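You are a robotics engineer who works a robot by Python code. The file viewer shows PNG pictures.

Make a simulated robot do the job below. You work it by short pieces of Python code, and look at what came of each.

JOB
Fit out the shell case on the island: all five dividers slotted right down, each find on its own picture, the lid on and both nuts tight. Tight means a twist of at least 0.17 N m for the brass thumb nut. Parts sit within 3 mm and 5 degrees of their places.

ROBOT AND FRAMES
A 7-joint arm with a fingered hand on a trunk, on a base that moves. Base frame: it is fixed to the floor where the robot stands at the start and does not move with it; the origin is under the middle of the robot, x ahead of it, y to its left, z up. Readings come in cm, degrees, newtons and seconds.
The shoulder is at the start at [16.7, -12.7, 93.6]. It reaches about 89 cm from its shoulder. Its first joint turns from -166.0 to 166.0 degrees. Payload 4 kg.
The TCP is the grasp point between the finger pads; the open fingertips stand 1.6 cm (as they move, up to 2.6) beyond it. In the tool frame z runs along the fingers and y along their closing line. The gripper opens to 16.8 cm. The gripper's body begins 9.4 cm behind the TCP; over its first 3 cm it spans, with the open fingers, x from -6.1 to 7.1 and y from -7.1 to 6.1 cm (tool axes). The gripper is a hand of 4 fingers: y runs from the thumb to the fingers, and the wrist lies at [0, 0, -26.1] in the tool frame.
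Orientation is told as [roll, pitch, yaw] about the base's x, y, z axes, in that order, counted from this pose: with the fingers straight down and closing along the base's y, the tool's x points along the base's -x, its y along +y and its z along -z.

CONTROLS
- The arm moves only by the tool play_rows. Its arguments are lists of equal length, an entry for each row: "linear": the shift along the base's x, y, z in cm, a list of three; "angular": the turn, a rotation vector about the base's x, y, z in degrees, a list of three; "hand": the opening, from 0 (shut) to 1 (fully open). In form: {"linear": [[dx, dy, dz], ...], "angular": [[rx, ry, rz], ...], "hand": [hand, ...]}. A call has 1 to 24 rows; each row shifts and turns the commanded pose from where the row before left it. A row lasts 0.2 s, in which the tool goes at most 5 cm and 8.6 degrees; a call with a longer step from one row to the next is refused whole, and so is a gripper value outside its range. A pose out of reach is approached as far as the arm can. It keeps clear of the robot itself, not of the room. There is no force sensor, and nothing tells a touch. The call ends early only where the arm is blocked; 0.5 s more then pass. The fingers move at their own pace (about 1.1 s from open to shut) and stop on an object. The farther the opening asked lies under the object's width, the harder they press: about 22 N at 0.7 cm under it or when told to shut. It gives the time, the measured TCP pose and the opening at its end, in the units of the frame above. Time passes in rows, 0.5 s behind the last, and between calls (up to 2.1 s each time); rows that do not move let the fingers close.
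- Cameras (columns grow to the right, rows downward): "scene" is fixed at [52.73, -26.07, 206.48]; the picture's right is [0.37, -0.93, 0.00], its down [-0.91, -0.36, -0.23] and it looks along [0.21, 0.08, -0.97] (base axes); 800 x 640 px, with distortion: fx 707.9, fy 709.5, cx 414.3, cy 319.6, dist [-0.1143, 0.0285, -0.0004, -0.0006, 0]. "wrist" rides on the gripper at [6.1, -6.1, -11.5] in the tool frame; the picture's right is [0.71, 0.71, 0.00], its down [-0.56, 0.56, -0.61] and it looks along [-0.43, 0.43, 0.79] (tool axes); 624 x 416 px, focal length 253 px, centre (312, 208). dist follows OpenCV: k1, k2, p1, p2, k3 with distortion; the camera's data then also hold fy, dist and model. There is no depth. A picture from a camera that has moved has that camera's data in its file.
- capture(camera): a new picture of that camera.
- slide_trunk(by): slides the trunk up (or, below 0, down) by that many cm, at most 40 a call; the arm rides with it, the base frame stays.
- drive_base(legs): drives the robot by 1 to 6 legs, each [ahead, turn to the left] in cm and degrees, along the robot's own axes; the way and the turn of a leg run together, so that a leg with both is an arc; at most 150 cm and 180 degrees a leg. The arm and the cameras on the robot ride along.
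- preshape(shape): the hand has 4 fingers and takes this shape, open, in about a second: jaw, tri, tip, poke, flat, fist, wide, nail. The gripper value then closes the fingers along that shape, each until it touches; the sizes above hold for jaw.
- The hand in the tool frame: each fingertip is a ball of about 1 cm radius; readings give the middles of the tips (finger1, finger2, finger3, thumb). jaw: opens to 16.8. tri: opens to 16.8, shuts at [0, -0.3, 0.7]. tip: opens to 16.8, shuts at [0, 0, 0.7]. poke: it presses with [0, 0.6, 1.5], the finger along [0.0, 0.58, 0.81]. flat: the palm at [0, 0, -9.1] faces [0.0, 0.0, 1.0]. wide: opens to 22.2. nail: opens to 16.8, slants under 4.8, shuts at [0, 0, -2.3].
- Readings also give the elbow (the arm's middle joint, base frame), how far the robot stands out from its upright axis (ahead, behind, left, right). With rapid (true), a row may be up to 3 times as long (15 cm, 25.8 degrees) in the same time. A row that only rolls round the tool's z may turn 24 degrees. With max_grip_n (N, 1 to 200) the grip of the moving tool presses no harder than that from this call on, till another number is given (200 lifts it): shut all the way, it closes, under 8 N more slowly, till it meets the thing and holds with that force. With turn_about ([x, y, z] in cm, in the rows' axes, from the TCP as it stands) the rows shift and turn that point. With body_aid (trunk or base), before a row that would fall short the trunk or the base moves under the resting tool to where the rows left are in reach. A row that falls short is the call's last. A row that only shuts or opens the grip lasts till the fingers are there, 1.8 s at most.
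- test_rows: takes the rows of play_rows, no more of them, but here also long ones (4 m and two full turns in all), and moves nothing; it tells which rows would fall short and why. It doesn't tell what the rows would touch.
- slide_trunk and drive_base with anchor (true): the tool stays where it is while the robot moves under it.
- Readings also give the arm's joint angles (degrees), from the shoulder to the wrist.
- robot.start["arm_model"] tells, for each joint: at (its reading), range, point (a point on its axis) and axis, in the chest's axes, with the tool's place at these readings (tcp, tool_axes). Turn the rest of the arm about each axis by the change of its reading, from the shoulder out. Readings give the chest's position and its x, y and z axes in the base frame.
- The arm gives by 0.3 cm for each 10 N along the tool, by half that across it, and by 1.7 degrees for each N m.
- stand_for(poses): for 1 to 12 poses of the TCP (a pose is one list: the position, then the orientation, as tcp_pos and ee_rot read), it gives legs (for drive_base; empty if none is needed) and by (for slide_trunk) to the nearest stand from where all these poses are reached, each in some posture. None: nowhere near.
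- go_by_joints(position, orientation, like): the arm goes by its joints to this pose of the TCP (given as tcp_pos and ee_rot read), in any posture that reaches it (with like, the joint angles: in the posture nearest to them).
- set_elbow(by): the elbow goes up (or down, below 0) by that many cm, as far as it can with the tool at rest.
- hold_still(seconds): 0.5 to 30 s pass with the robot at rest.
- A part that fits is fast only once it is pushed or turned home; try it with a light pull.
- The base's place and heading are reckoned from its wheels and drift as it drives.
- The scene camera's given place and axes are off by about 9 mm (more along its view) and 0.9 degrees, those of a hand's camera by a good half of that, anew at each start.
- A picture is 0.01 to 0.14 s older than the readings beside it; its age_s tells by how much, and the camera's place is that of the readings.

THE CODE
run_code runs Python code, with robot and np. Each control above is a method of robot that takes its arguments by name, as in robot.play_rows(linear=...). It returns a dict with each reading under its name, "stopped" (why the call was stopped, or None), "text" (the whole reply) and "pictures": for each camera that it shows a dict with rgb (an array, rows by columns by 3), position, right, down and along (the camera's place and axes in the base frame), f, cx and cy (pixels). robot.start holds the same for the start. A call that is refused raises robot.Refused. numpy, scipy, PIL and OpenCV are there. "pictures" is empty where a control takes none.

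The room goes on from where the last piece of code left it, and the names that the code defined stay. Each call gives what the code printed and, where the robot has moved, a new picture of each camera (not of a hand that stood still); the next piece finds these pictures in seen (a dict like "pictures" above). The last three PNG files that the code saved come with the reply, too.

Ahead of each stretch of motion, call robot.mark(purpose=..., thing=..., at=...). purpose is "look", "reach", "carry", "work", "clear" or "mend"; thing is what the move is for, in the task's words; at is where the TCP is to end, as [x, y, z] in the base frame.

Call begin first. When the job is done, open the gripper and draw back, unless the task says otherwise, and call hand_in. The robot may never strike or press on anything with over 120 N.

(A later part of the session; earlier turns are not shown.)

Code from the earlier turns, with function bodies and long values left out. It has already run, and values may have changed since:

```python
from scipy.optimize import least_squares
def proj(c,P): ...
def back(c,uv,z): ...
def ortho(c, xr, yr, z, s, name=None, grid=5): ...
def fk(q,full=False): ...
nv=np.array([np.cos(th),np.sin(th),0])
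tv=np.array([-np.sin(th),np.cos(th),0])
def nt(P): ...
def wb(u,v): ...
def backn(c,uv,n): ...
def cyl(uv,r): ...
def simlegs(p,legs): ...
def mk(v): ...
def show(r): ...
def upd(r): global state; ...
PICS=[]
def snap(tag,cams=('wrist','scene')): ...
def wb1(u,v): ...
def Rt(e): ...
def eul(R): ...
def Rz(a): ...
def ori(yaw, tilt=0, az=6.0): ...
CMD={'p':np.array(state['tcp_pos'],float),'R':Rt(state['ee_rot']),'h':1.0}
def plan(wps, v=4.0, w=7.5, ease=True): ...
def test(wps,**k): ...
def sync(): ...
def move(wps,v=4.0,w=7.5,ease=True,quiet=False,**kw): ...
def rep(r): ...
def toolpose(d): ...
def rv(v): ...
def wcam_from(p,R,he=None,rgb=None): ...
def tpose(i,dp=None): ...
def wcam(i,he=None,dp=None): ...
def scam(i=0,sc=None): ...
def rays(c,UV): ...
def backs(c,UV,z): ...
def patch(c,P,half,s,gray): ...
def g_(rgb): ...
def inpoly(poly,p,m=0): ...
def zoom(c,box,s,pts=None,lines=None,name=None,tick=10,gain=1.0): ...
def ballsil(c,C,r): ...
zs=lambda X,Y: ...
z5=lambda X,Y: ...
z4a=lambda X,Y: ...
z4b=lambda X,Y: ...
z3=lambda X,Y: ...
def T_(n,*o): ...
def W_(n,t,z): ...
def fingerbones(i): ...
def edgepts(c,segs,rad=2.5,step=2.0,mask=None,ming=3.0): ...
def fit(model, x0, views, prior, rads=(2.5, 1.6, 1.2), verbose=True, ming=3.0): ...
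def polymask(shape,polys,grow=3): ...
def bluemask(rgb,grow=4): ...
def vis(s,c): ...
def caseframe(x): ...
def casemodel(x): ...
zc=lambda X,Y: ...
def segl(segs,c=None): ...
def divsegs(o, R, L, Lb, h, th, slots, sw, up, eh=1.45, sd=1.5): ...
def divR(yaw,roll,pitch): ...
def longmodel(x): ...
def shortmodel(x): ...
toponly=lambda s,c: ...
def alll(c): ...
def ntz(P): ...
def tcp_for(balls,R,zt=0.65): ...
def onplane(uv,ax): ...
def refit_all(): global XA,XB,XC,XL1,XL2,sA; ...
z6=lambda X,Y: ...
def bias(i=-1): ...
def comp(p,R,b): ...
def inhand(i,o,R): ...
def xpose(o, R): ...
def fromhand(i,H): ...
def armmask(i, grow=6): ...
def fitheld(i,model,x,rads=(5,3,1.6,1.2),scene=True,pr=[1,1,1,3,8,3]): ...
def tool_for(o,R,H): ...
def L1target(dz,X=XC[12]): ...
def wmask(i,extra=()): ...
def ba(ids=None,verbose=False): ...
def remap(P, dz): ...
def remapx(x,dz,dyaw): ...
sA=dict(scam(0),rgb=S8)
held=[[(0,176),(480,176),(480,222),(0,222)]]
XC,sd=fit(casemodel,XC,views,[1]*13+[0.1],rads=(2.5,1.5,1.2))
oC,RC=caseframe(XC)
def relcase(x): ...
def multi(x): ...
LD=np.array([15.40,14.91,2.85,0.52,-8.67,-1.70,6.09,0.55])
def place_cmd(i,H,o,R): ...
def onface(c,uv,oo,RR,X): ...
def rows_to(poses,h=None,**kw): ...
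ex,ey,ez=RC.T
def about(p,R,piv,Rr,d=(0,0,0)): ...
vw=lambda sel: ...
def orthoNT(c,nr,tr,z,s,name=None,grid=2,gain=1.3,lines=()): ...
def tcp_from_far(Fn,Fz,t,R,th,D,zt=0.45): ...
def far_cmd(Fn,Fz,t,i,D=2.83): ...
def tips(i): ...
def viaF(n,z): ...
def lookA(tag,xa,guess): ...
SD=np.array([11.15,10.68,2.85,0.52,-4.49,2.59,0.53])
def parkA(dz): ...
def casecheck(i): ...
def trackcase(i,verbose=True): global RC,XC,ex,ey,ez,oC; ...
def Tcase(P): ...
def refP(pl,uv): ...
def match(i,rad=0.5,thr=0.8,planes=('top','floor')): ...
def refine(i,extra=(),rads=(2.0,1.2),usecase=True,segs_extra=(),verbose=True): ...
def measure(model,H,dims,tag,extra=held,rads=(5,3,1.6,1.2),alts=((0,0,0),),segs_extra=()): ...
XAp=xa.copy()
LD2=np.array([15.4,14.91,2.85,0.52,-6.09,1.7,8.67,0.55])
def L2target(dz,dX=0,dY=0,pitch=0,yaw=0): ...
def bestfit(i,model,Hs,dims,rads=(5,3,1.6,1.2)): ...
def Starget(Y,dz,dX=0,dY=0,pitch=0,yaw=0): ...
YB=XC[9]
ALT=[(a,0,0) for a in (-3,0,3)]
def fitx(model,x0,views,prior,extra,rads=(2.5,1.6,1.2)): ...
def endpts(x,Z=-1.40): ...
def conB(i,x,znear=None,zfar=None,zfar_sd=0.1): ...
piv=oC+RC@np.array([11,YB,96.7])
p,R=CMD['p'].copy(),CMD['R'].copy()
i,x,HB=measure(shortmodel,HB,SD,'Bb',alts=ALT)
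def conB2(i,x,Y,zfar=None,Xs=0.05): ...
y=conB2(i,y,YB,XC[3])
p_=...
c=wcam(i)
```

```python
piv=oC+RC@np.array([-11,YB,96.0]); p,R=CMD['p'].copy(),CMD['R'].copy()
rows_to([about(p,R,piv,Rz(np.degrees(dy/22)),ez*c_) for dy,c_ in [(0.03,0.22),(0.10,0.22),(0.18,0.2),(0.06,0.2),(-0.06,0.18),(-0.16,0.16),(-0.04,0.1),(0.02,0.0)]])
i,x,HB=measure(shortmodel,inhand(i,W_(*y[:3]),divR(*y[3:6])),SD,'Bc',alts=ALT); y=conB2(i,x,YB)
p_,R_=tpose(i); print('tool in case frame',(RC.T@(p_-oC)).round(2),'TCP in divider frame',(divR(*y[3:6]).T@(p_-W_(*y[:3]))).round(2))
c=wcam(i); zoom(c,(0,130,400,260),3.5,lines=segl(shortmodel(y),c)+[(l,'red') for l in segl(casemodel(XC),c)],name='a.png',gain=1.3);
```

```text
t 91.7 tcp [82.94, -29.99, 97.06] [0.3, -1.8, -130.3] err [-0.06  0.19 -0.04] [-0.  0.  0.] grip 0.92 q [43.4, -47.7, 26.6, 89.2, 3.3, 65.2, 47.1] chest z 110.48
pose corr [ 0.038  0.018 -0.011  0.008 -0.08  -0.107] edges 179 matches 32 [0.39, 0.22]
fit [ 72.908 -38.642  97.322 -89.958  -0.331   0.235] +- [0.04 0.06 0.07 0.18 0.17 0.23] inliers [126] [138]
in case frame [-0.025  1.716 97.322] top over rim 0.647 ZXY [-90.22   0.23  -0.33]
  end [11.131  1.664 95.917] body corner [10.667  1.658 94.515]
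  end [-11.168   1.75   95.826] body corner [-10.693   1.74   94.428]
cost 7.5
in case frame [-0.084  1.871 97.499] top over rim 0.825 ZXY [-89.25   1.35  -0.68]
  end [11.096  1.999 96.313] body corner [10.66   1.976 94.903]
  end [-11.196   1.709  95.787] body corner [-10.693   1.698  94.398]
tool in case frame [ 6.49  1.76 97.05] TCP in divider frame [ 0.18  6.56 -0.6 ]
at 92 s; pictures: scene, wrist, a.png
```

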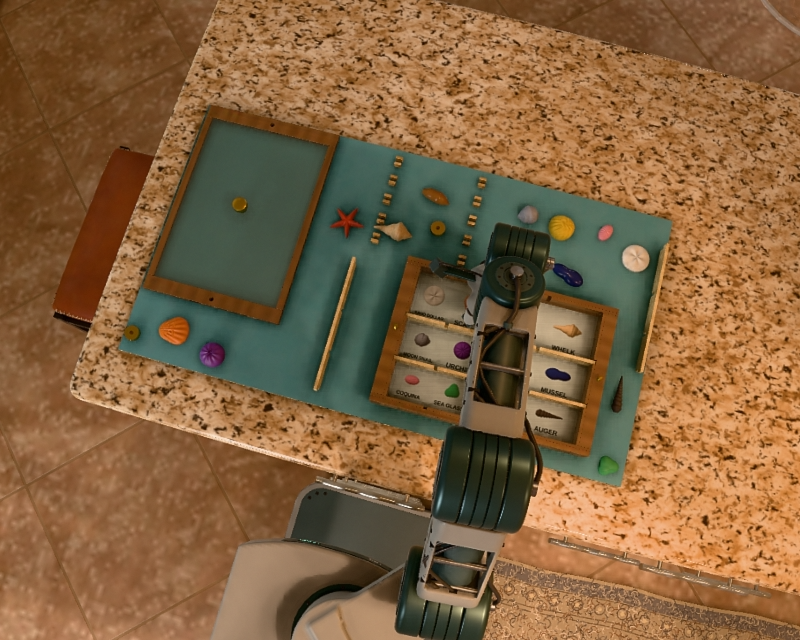

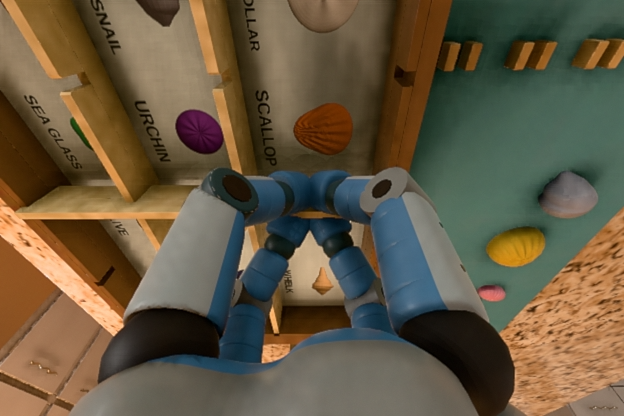

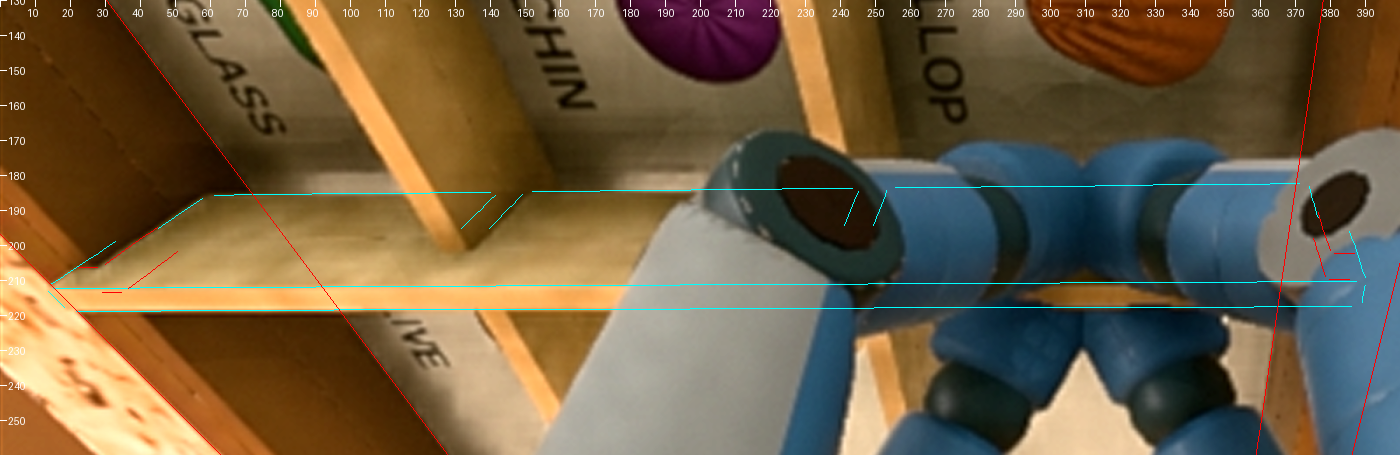

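```python
HB=inhand(i,W_(*x[:3]),divR(*x[3:6]))
p,R=CMD['p'].copy(),CMD['R'].copy()
robot.mark(purpose='work',thing='short divider from the back',at=(p-ez*0.95).round(1).tolist())
rows_to([(p-ez*c_,R) for c_ in (0.3,0.65,0.95,1.2)])
i,x,HB=measure(shortmodel,HB,SD,'Bd',alts=ALT)
p_,R_=tpose(i); print('tool in case frame',(RC.T@(p_-oC)).round(2))
c=wcam(i); zoom(c,(0,130,280,260),5,name='a.png',gain=1.3);
```

```text
t 92.8 tcp [83.05, -30.11, 96.26] [0.3, -1.6, -130.3] err [0.05 0.07 0.36] [ 0.1 -0.1  0. ] grip 0.92 q [43.5, -47.7, 27.5, 89.9, 3.1, 63.6, 47.1] chest z 110.58
pose corr [ 0.     0.025 -0.045 -0.069 -0.043 -0.029] edges 178 matches 27 [0.45, 0.11]
fit [ 73.561 -38.727  96.459 -91.004  -0.862  -2.239] +- [0.06 0.09 0.1  0.29 0.23 0.36] inliers [108] [116]
in case frame [ 0.629  1.628 96.459] top over rim -0.216 ZXY [-91.27  -2.24  -0.86]
  end [11.71   1.361 94.574] body corner [11.186  1.352 93.194]
  end [-10.567   1.854  95.446] body corner [-10.153   1.824  94.028]
tool in case frame [ 6.53  1.71 96.1 ]
at 93 s; pictures: scene, wrist, a.png
```

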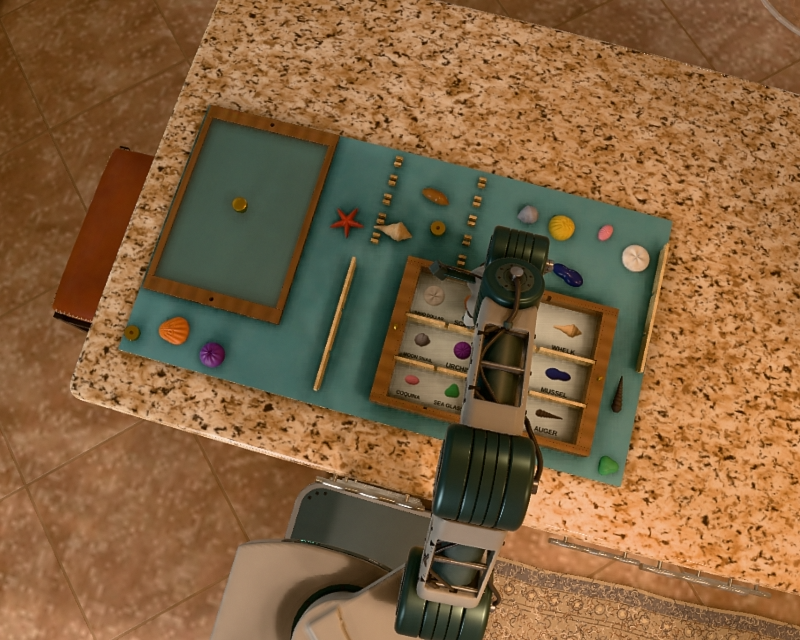

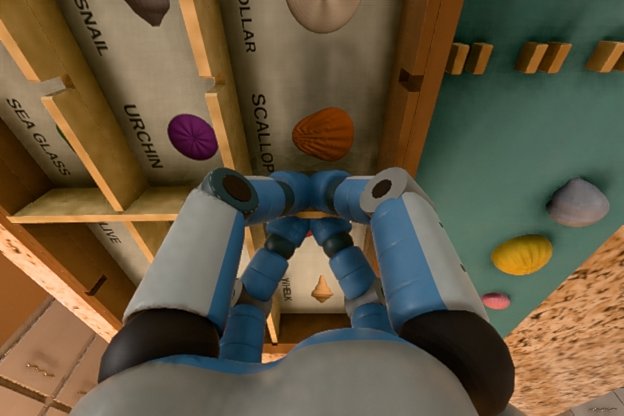

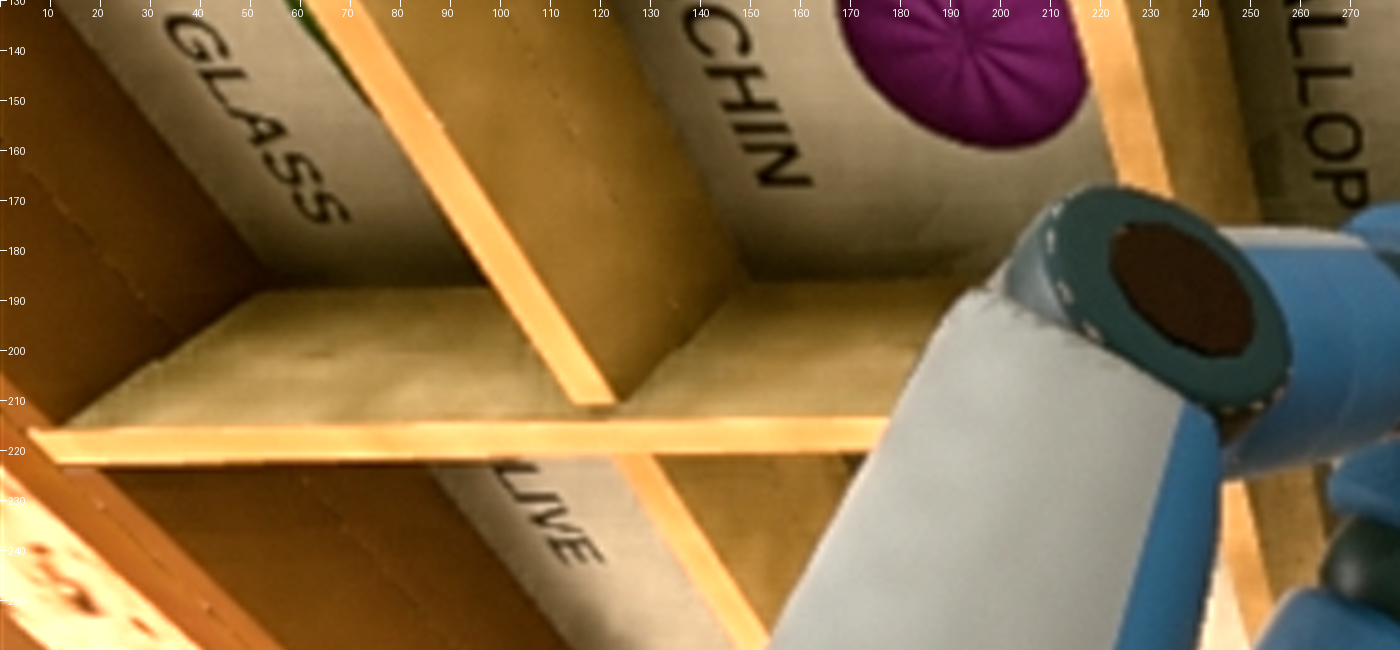

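```python
def seated(Y): o,R=Starget(Y,-0.265); return np.concatenate([xpose(o,R),SD])
def conS(i,Y,views=None):
    x0=seated(Y); sel=lambda s,c:s[2] in('top','bot') and vis(s,c)
    def extra(y):
        f,n_,m=endpts(y); return np.array([m[0]/0.01,(n_[1]-Y)/0.025,(f[1]-Y)/0.025])
    y,cost=fitx(shortmodel,x0,views or [(wcam(i),wmask(i),sel,0.6)],[1,1,1,3,1.5,3]+[.0005]*7,extra,rads=(5,2.5,1.2)); f,n_,m=endpts(y,0)
    print('top over rim: far %.2f near %.2f'%(f[2]-XC[3],n_[2]-XC[3]),'Y',f[1].round(2),n_[1].round(2),'roll',y[4].round(1)); return y
y=conS(i,YB)
L1seat=np.concatenate([xpose(*L1target(-0.265,XC[12])),LD]); L2seat=np.concatenate([xpose(*L2target(-0.265)),LD2])
c=wcam(i); zoom(c,(0,130,280,260),5,lines=segl(shortmodel(seated(YB)),c)+[(l,'blue') for l in segl(longmodel(L1seat)+longmodel(L2seat),c)]+[(l,'red') for l in segl(casemodel(XC),c)],name='a.png',gain=1.3);
```

```text
top over rim: far -0.22 near 0.02 Y 1.71 1.71 roll -0.5
at 93 s; pictures: a.png
```

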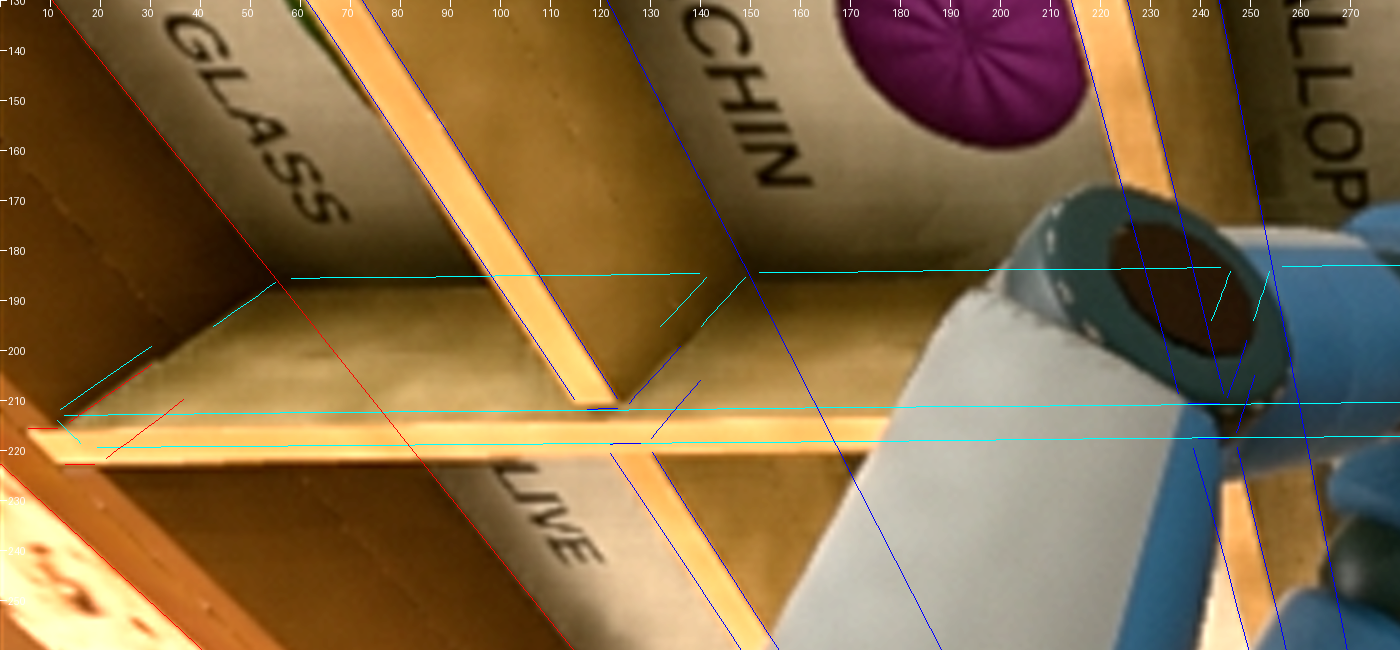

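```python
piv=oC+RC@np.array([9,YB,96.0]); p,R=CMD['p'].copy(),CMD['R'].copy()
rows_to([about(p,R,piv,rv(-ey*a),ez*c_) for a,c_ in [(0.8,0.05),(1.6,0.1)]])
snap('Be'); i=len(PICS)-1; trackcase(i); refine(i,held); y=conS(i,YB)
robot.mark(purpose='clear',thing='short divider from the back',at=(CMD['p']+ez*4).round(1).tolist())
move([(CMD['p']+ez*0.3,None,0.14)])
snap('Bf'); i=len(PICS)-1; trackcase(i); refine(i,held); y=conS(i,YB)
c=wcam(i); zoom(c,(0,130,420,260),3.3,lines=segl(shortmodel(seated(YB)),c),name='a.png',gain=1.3);
```

```text
t 93.7 tcp [83.09, -30.05, 96.0] [1.1, -0.5, -130.1] err [0.08 0.13 0.07] [0.3 0.2 0.3] grip 0.92 q [44.2, -48.5, 26.5, 91.5, 2.5, 61.6, 47.5] chest z 110.57
pose corr [-0.097  0.056  0.044 -0.032 -0.016 -0.026] edges 172 matches 27 [0.41, 0.29]
top over rim: far -0.23 near -0.27 Y 1.72 1.72 roll -1.0
t 94.4 tcp [82.87, -30.04, 96.09] [1.1, -0.5, -130.1] err [-0.14  0.14 -0.14] [0.3 0.2 0.3] grip 1.88 q [44.3, -48.6, 26.1, 91.8, 2.4, 61.6, 47.6] chest z 110.56
pose corr [-0.005  0.028 -0.011 -0.019  0.035 -0.069] edges 176 matches 25 [0.49, 0.2]
top over rim: far -0.24 near -0.25 Y 1.71 1.71 roll -0.4
at 94 s; pictures: scene, wrist, a.png
```

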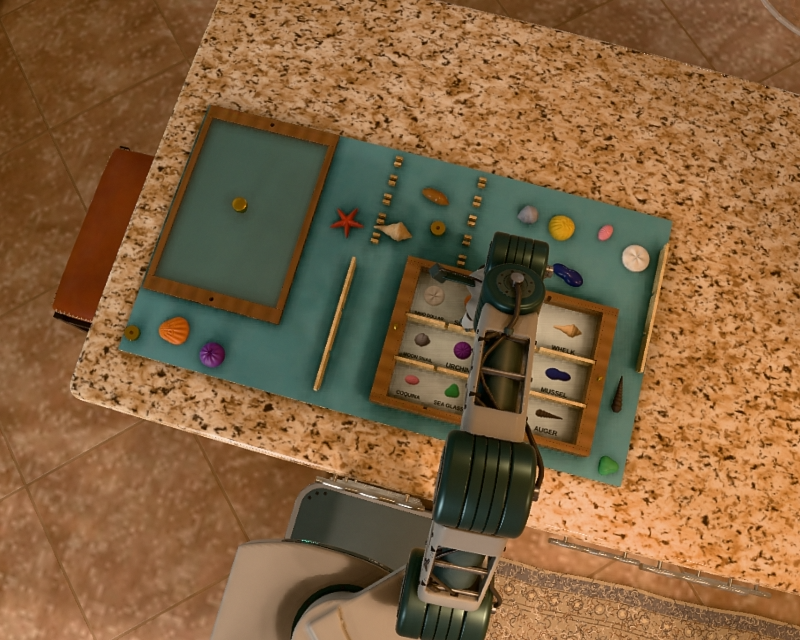

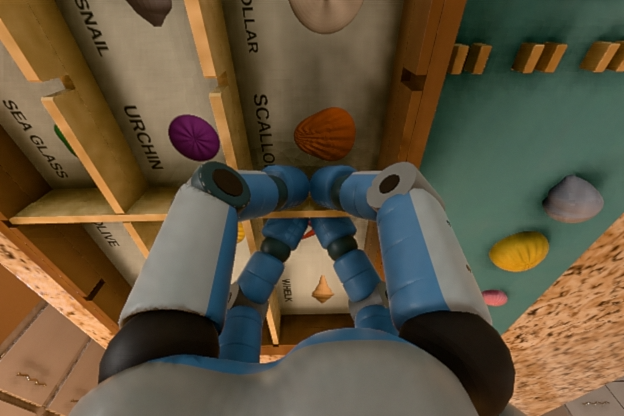

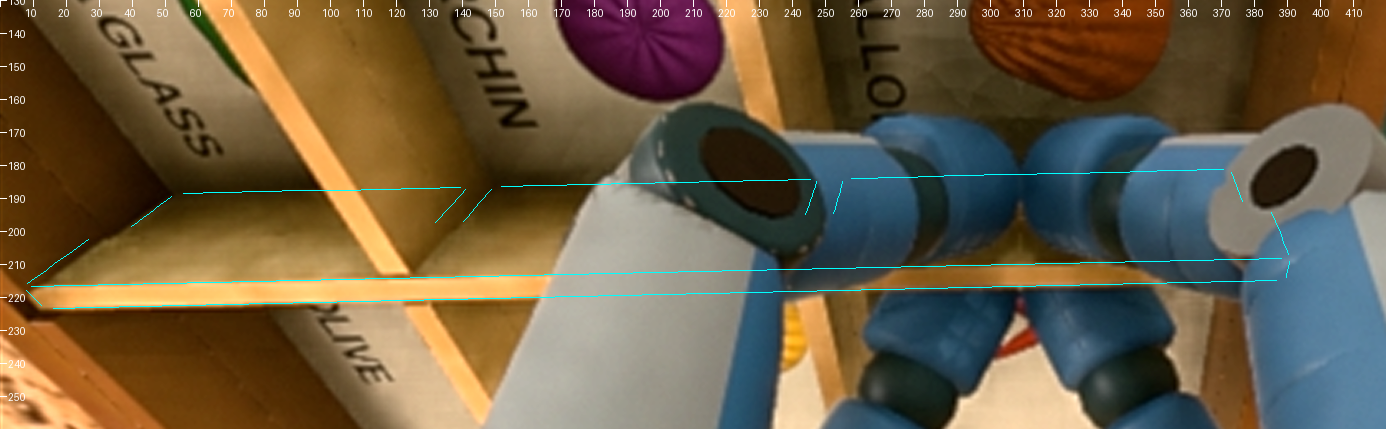

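```python
y,sd=fit(shortmodel,np.concatenate([XAp[:6],SD]),[(scam(k),armmask(k),vis,1) for k in (len(PICS)-1,len(PICS)-8)],[1,1,.01,3,.01,.01]+[.0005]*7,verbose=False); print(y[:6].round(2),XAp[:6].round(2)); XAp=y
oA,RAp=W_(*XAp[:3]),divR(*XAp[3:6])
g=oA+RAp@np.array([0,-0.95,-0.75]); Rg=ori(6+XAp[3]-45,0)
pre=tcp_for(g+ez*3.0,Rg,0.72); p0=CMD['p'].copy()
wps=[(p0+ez*2.0,None,0.14,1.8),(p0+ez*5.2+tv*1.0,None,0.16,3),(pre+ez*2.7-tv*3,Rg,0.2),(pre,Rg,0.2,2.5)]
r=test(wps+[(tcp_for(g,Rg,0.72),Rg,0.2)])
if 'every row' in r['text']:
    robot.mark(purpose='reach',thing='short divider set aside',at=tcp_for(g,Rg,0.72).round(1).tolist())
    r=move(wps); print(r['fingertips'])
    snap('preA'); i=len(PICS)-1; trackcase(i); refine(i,[[(0,140),(624,140),(624,215),(0,215)]],rads=(3,2,1.2))
    xa=fitheld(i,shortmodel,XAp,rads=(4,2,1.2),pr=[1,1,.1,3,1,.3])
    c=wcam(i); zoom(c,(0,100,624,260),2.2,lines=segl(shortmodel(xa),c)+[(ballsil(c,t,1.1),'yellow') for t in tips(i)],name='a.png',gain=1.3,tick=50); print([ntz(t) for t in tips(i)])
```

```text
[ 71.4  -14.33  95.63 -89.94  -0.     0.  ] [ 71.45 -14.3   95.63 -89.69   0.     0.  ]
12 every row is in reach
fingertips at the last pose, as now bent (base frame): [[72.4, -5.6, 95.1], [72.7, -7.7, 95.1], [70.5, -7.9, 95.2], [70.3, -5.8, 95.1]]
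t 97.0 tcp [71.56, -6.76, 98.7] [0.3, 0.1, -128.7] err [-0.01  0.13  0.1 ] [-0.1 -0.3  0.2] grip 3.32 q [26.8, -64.1, 15.1, 102.6, 0.3, 62.2, 81.1] chest z 110.3
[[2.62, 0.0, 0.58], [-0.07, 2.64, 0.65], [-2.6, -0.08, 0.63], [0.02, -2.61, 0.65]]
pose corr [-0.031  0.086 -0.1    0.013  0.058 -0.088] edges 28 matches 26 [0.27, 0.33]
  n 41 med|e| 0.11 inl 0.93
  n 14 med|e| 0.08 inl 1.0
fit [ 71.475 -14.33   95.63  -90.026   0.872  -0.101] +- [0.024 0.03  0.045 0.149 0.248 0.234]
[array([ 72.37, -12.1 ,  97.82]), array([ 72.38, -15.98,  97.83]), array([ 68.51, -15.99,  97.82]), array([ 68.5 , -12.12,  97.81])]
at 97 s; pictures: scene, wrist, a.png
```

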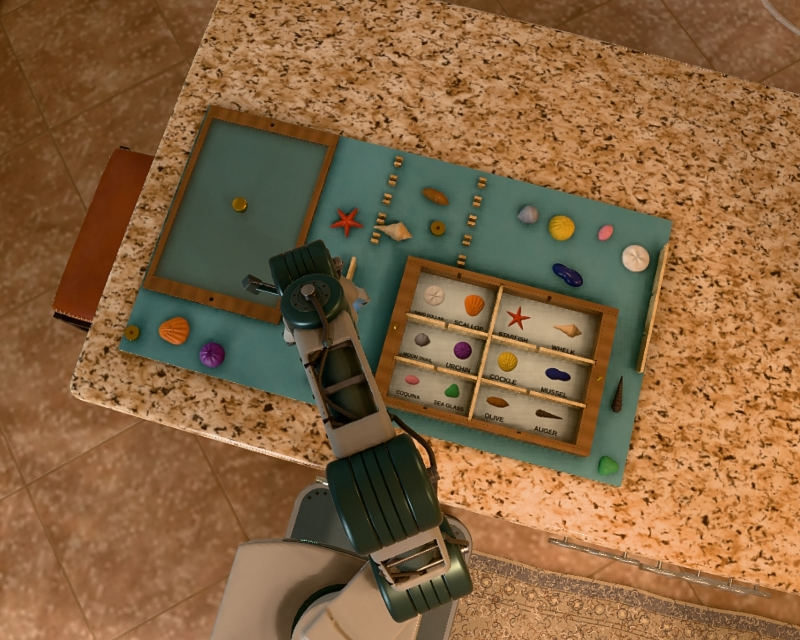

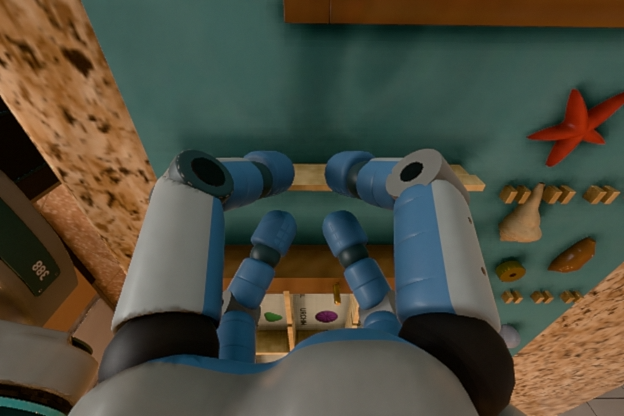

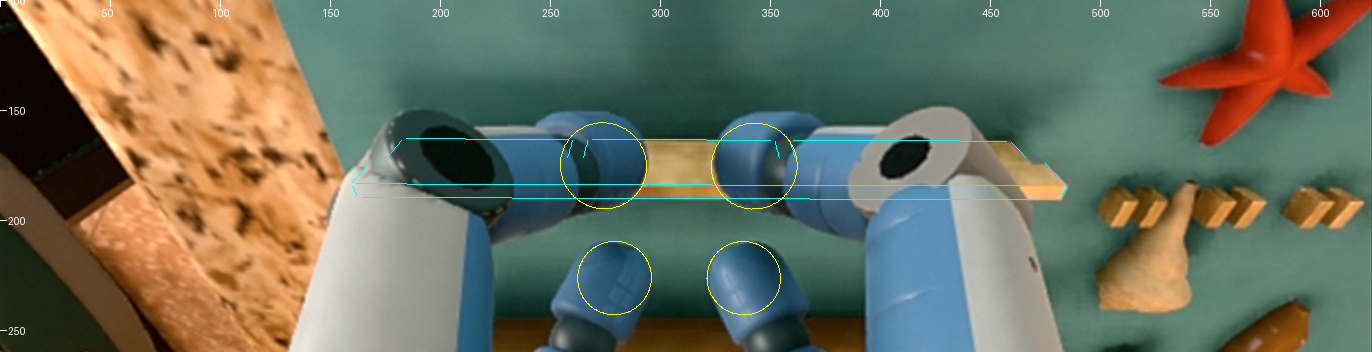

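```python
p,R=comp(tcp_for(g,Rg,0.72),Rg,bias(i))
rows_to([(p+ez*z,R,0.2) for z in (2.5,1.6,0.6,0)])
r=move([(None,None,0.0)],max_grip_n=22); print(r['fingertips'])
snap('gripA2'); i=len(PICS)-1; refine(i,held,rads=(3,2,1.2))
xa,HA=bestfit(i,shortmodel,[inhand(i,oA+ez*dz,RAp) for dz in (0,0.15)],SD)
print('TCP in divider',(HA[1].T@(-HA[0])).round(2))
YA=XC[8]
pE,RE=tool_for(*Starget(YA,2.85+0.9),HA); p0,R0_=CMD['p'].copy(),CMD['R'].copy(); print(ntz(pE),eul(RE).round(1))
if 0.7<r['grip_width']<1.6 and abs(xa[4])<5 and abs(xa[5])<3:
    robot.mark(purpose='carry',thing='short divider set aside',at=(pE-ez*4).round(1).tolist())
    wps=[(p0+ez*2.0,None,None,2),(p0+ez*6.3-tv*1.5,None,None,3.5),(p0+ez*7.2-tv*5,None,None),(pE+ez*2.5+tv*2,RE,None),(pE,RE,None,2)]
    move(wps)
    ALT=[(a,0,0) for a in (-1.5,0,1.5)]
    i,x,HA=measure(shortmodel,HA,SD,'hoverA',rads=(6,3,1.6,1.2),alts=ALT); print('TCP in divider',(HA[1].T@(-HA[0])).round(2))
    c=wcam(i); zoom(c,(60,60,580,300),2.7,lines=segl(shortmodel(x),c)+[(l,'red') for l in segl(casemodel(XC),c)],name='a.png',gain=1.3,tick=50);
```

```text
t 98.2 tcp [71.65, -7.17, 95.6] [-0.3, 0.0, -129.0] err [ 0.04 -0.   -0.05] [0.2 0.1 0.1] grip 3.32 q [31.4, -68.4, 19.9, 102.6, -0.8, 57.5, 82.1] chest z 110.52
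t 99.7 tcp [71.65, -7.17, 95.62] [-0.3, 0.1, -129.0] err [ 0.04 -0.   -0.03] [0.2 0.  0.1] grip 1.18 q [31.4, -68.4, 19.8, 102.6, -0.8, 57.5, 82.1] chest z 110.52
[[1.37, -0.06, 0.69], [-0.01, 1.56, 0.71], [-1.52, -0.07, 0.81], [-0.03, -1.37, 0.61]]
pose corr [-0.117  0.138 -0.014  0.047  0.034 -0.034] edges 31 matches 11 [0.3, 0.26]
fit [ 71.47 -14.54  95.62 -89.74   2.1    0.01] 104 [102, 6]
TCP in divider [-0.1  -1.03 -0.01]
[ 71.87 -31.55 100.41] [   1.1   -1.4 -129.1]
t 101.9 tcp [74.83, -23.9, 100.21] [0.8, -0.9, -129.0] err [ 0.06 -0.04 -0.2 ] [ 0.5 -0.1  0.1] grip 1.04 q [43.7, -60.3, 10.7, 105.4, 2.9, 64.3, 58.3] chest z 110.52
pose corr [-0.05   0.098  0.052 -0.082  0.011 -0.025] edges 229 matches 50 [0.39, 0.2]
fit [ 73.13  -31.517 100.413 -89.715   1.469   0.839] +- [0.05 0.01 0.01 0.2  0.16 0.26] inliers [93] [106]
in case frame [  0.231   8.84  100.413] top over rim 3.738 ZXY [-89.98   0.84   1.47]
  end [11.401  8.881 99.127] body corner [10.952  8.917 97.721]
  end [-10.897   8.873  98.801] body corner [-10.406   8.909  97.408]
TCP in divider [-0.06 -1.24 -0.18]
at 102 s; pictures: scene, wrist, a.png
```

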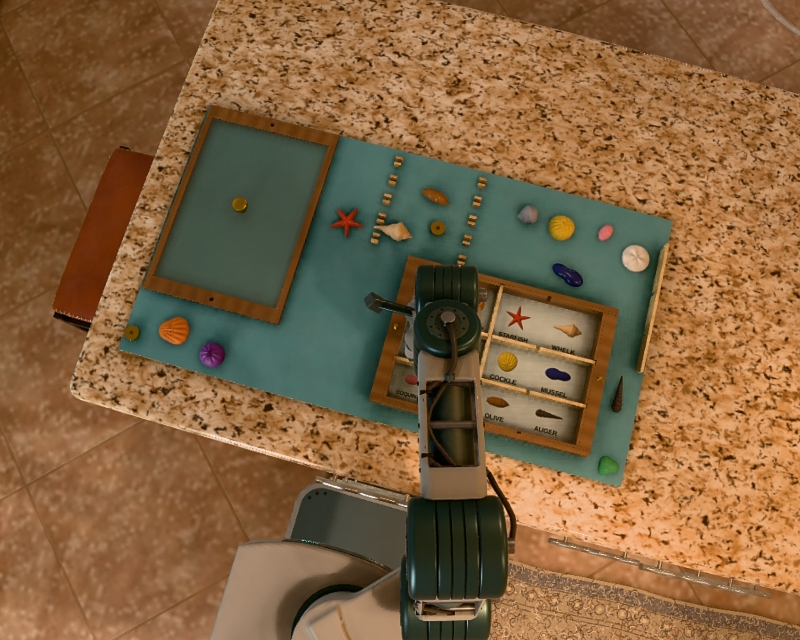

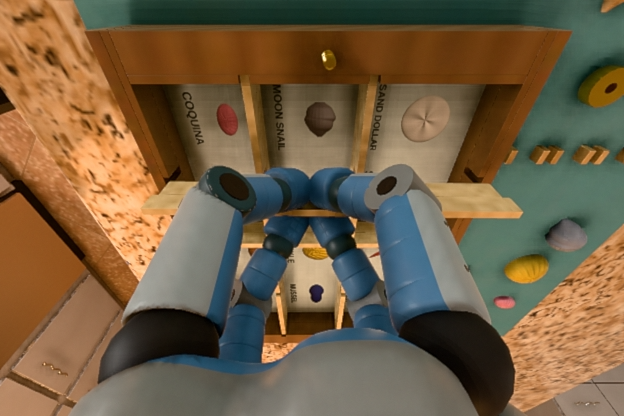

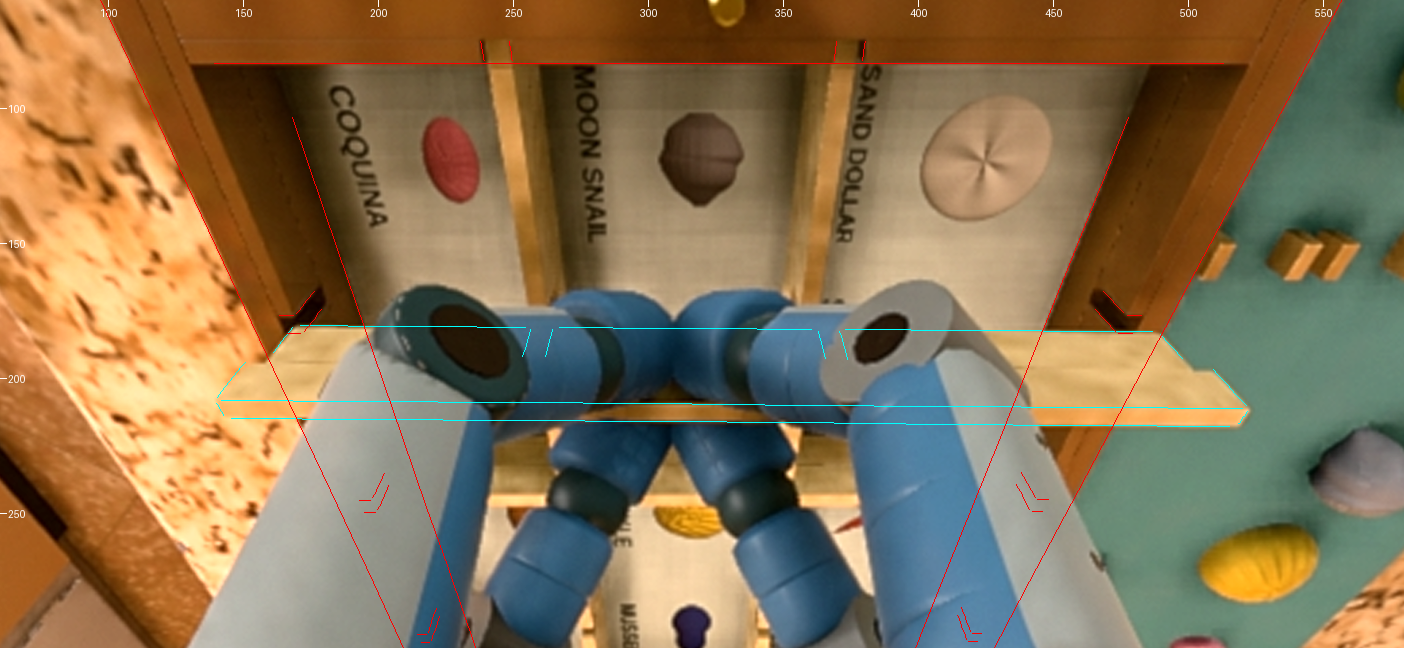

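```python
def conH(i,x,yh,sd=0.05,more=None,sel=vis):
    p_,R_=tpose(i)
    def extra(y):
        r=[((divR(*y[3:6]).T@(p_-W_(*y[:3])))[1]-yh)/sd]
        if more: r+=more(*endpts(y))
        return np.array(r)
    y,cost=fitx(shortmodel,x,[(wcam(i),wmask(i),sel,0.6),(scam(i),armmask(i),vis,0.5)],[1,1,1,3,8,3]+[.0005]*7,extra); print('cost',round(cost,1)); relcase(y)
    H=inhand(i,W_(*y[:3]),divR(*y[3:6])); print('TCP in divider',(H[1].T@(-H[0])).round(2)); return y,H
x,HA=conH(i,x,-1.03)
seq=[(3.3,0.12),(2.92,0.12),(2.78,0.08),(2.72,-0.07),(2.4,-0.04),(1.95,0),(1.62,0),(1.42,0)]
rows_to([place_cmd(i,HA,*Starget(YA,dz,dX,0,0.8)) for dz,dX in seq])
ALT=[(a,0,0) for a in (-3,0,3)]
i,x,HA=measure(shortmodel,HA,SD,'Aa',alts=ALT); x,HA=conH(i,x,-1.05,0.15,lambda f,n,m:[m[0]/0.03])
c=wcam(i); zoom(c,(100,130,560,260),3,lines=segl(shortmodel(x),c)+[(l,'red') for l in segl(casemodel(XC),c)],name='a.png',gain=1.3);
```

```text
cost 7.9
in case frame [  0.056   8.849 100.401] top over rim 3.726 ZXY [-89.31   1.76   0.99]
  end [11.244  9.008 99.294] body corner [10.817  9.027 97.88 ]
  end [-11.044   8.741  98.61 ] body corner [-10.532   8.772  97.225]
TCP in divider [-0.07 -1.06 -0.15]
t 104.0 tcp [74.66, -23.85, 98.11] [0.8, -2.9, -129.9] err [-0.07  0.15 -0.02] [ 0.1  0.3 -0.1] grip 1.02 q [43.0, -60.1, 13.2, 106.6, 4.3, 62.3, 58.5] chest z 110.52
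pose corr [ 0.049  0.077  0.013  0.024 -0.043  0.006] edges 223 matches 33 [0.36, 0.27]
fit [ 73.024 -31.563  98.33  -90.463  -0.407  -0.235] +- [0.05 0.01 0.01 0.21 0.16 0.26] inliers [95] [103]
in case frame [ 0.125  8.794 98.33 ] top over rim 1.656 ZXY [-90.73  -0.23  -0.41]
  end [11.268  8.643 96.835] body corner [10.792  8.639 95.437]
  end [-11.03    8.925  96.926] body corner [-10.566   8.909  95.524]
cost 6.4
in case frame [-0.004  8.797 98.322] top over rim 1.647 ZXY [-90.21   0.43  -0.68]
  end [11.156  8.739 96.956] body corner [10.697  8.724 95.553]
  end [-11.143   8.821  96.788] body corner [-10.663   8.803  95.392]
TCP in divider [-0.06 -1.09 -0.15]
at 104 s; pictures: scene, wrist, a.png
```

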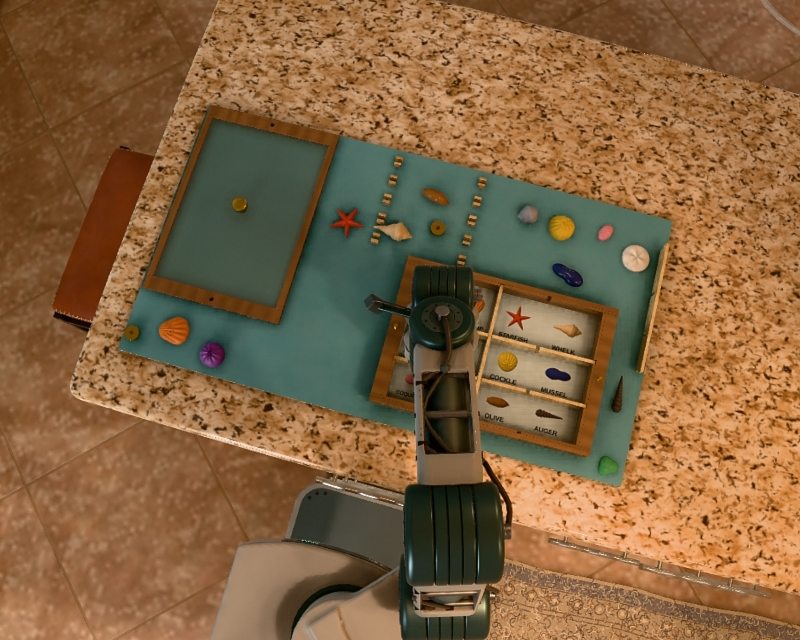

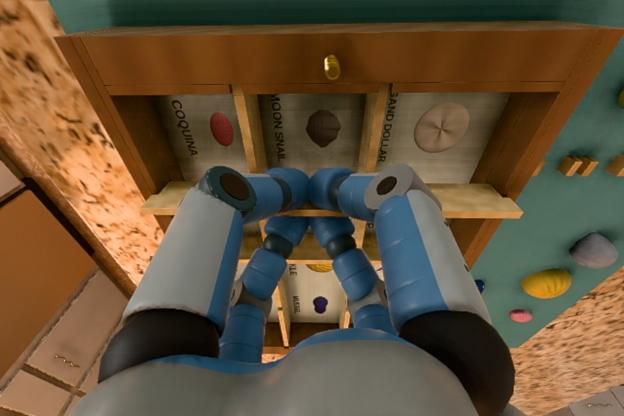

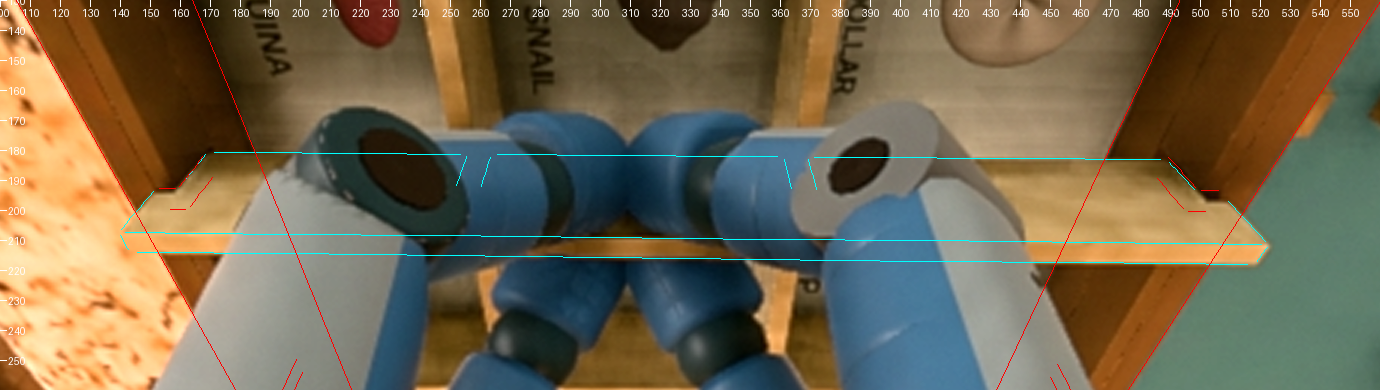

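```python
piv=oC+RC@np.array([0,YA,96.7]); p,R=CMD['p'].copy(),CMD['R'].copy()
rows_to([about(p,R,piv,Rz(0.2),ez*c_+ey*(dy-0.07)) for dy,c_ in [(0,-0.1),(0,-0.3),(-0.1,-0.45),(0.0,-0.55),(0.1,-0.62),(0,-0.75)]])
i,x,HA=measure(shortmodel,HA,SD,'Ab',alts=ALT); x,HA=conH(i,x,-1.09,0.15,lambda f,n,m:[m[0]/0.03])
c=wcam(i); zoom(c,(100,130,560,260),3,lines=segl(shortmodel(x),c)+[(l,'red') for l in segl(casemodel(XC),c)],name='a.png',gain=1.3);
```

```text
t 105.7 tcp [74.7, -23.83, 97.23] [0.8, -2.8, -129.7] err [-0.04  0.24 -0.15] [ 0.2  0.3 -0.1] grip 1.03 q [43.1, -60.1, 13.9, 107.4, 4.1, 60.7, 58.7] chest z 110.52
pose corr [-0.017  0.     0.044  0.02   0.023 -0.044] edges 215 matches 22 [0.53, 0.21]
fit [ 72.907 -31.604  97.466 -89.819  -0.812   0.258] +- [0.05 0.01 0.01 0.2  0.15 0.24] inliers [92] [97]
in case frame [ 0.007  8.754 97.466] top over rim 0.791 ZXY [-90.08   0.26  -0.81]
  end [11.163  8.717 96.066] body corner [10.7    8.698 94.664]
  end [-11.136   8.749  95.966] body corner [-10.66    8.729  94.568]
cost 3.5
in case frame [-0.009  8.754 97.466] top over rim 0.791 ZXY [-90.02   0.34  -0.84]
  end [11.149  8.729 96.081] body corner [10.688  8.709 94.679]
  end [-11.15    8.736  95.95 ] body corner [-10.672   8.715  94.553]
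TCP in divider [-0.06 -1.1  -0.16]
at 106 s; pictures: scene, wrist, a.png
```

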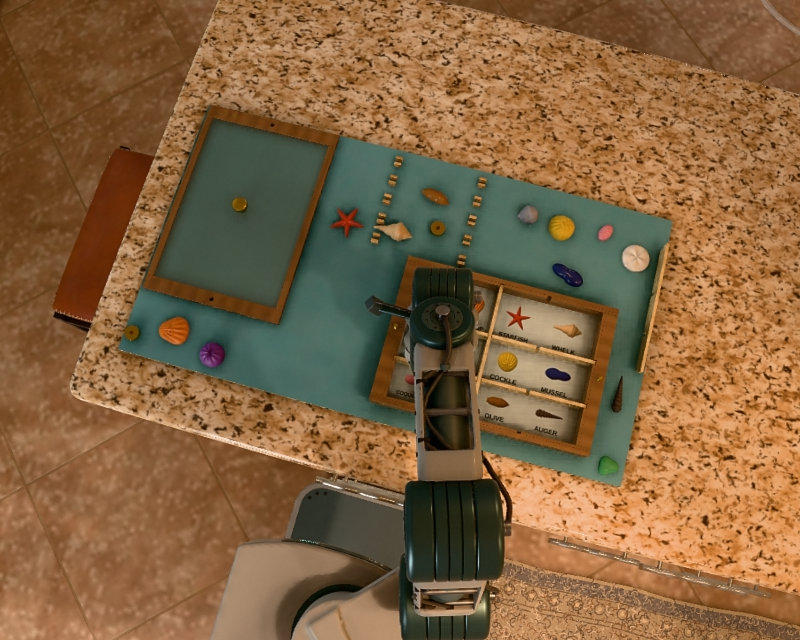

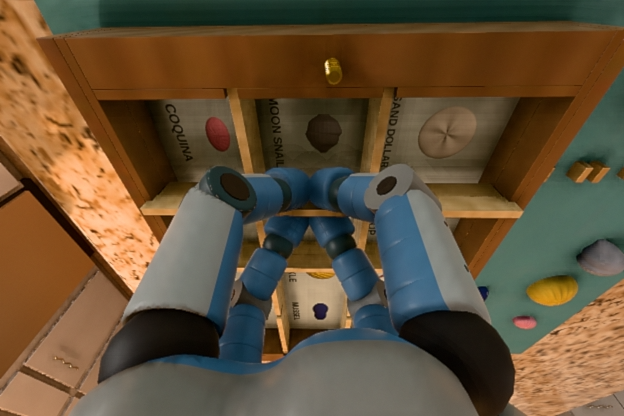

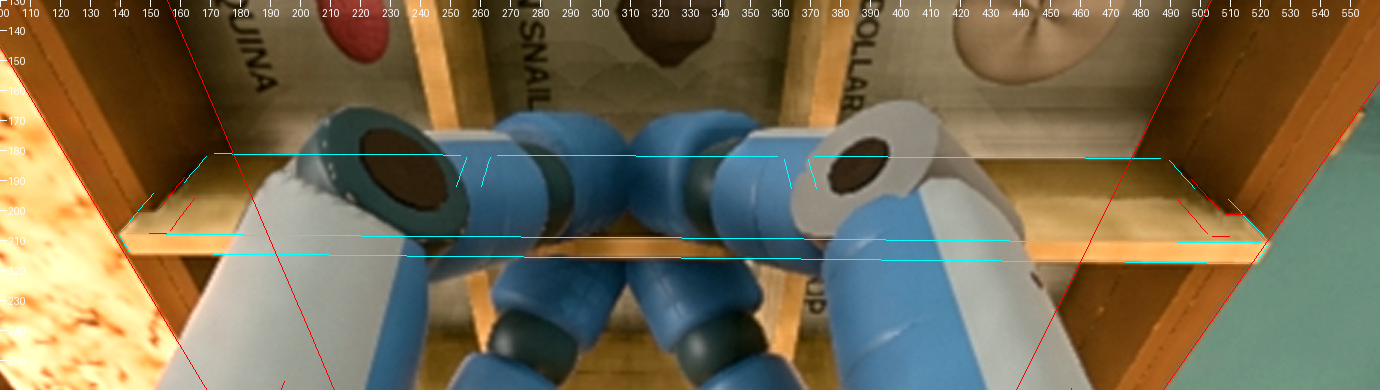

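```python
p,R=CMD['p'].copy(),CMD['R'].copy()
robot.mark(purpose='work',thing='short divider set aside',at=(p-ez*1.2).round(1).tolist())
rows_to([(p-ez*c_,rv(ey*a)@R) for c_,a in ((0.35,0.1),(0.8,0.2),(1.2,0.3),(1.45,0.3))])
snap('Ac'); i=len(PICS)-1; trackcase(i); refine(i,held); y=conS(i,YA)
c=wcam(i); zoom(c,(100,130,560,260),3,lines=segl(shortmodel(seated(YA)),c),name='a.png',gain=1.3)
P1=back(sA,(667,243.5),95.63); P2=back(sA,(641,372.3),95.63); m_=(P1+P2)/2; dd=P1-P2; print(ntz(P1),ntz(P2),np.linalg.norm(dd))
XCc=np.concatenate([[m_@nv,m_@tv,95.63,np.degrees(np.arctan2(dd@tv,dd@nv))-90,0,0],SD])
XCc,sd=fit(shortmodel,XCc,[(sA,None,vis,1),(scam(i),None,vis,1),(wcam(4),wmask(4),vis,.5),(wcam(5),wmask(5),vis,.5)],[1,1,.01,3,.01,.01]+[.0005]*7); print(XCc[:6].round(2))
zoom(sA,(610,230,690,390),7,lines=segl(shortmodel(XCc),sA),name='b.png',gain=1.2);
```

```text
t 107.0 tcp [74.83, -23.96, 96.3] [0.8, -2.6, -129.8] err [0.09 0.11 0.37] [ 0.3 -0.2 -0.2] grip 1.05 q [45.3, -62.7, 15.8, 106.9, 3.8, 59.2, 59.3] chest z 110.53
pose corr [-0.075  0.081 -0.056 -0.067  0.004 -0.045] edges 196 matches 19 [0.39, 0.21]
top over rim: far -0.20 near -0.25 Y 8.73 8.73 roll -0.9
[ 98.41 -63.76  95.63] [ 76.07 -63.47  95.63] 22.338091722722304
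  n 192 med|e| 0.09 inl 0.98
  n 193 med|e| 0.1 inl 0.97
  n 130 med|e| 0.13 inl 0.86
  n 71 med|e| 0.25 inl 0.9
[ 87.36 -63.68  95.62 -90.97  -0.     0.  ]
at 107 s; pictures: scene, wrist, a.png, b.png
```

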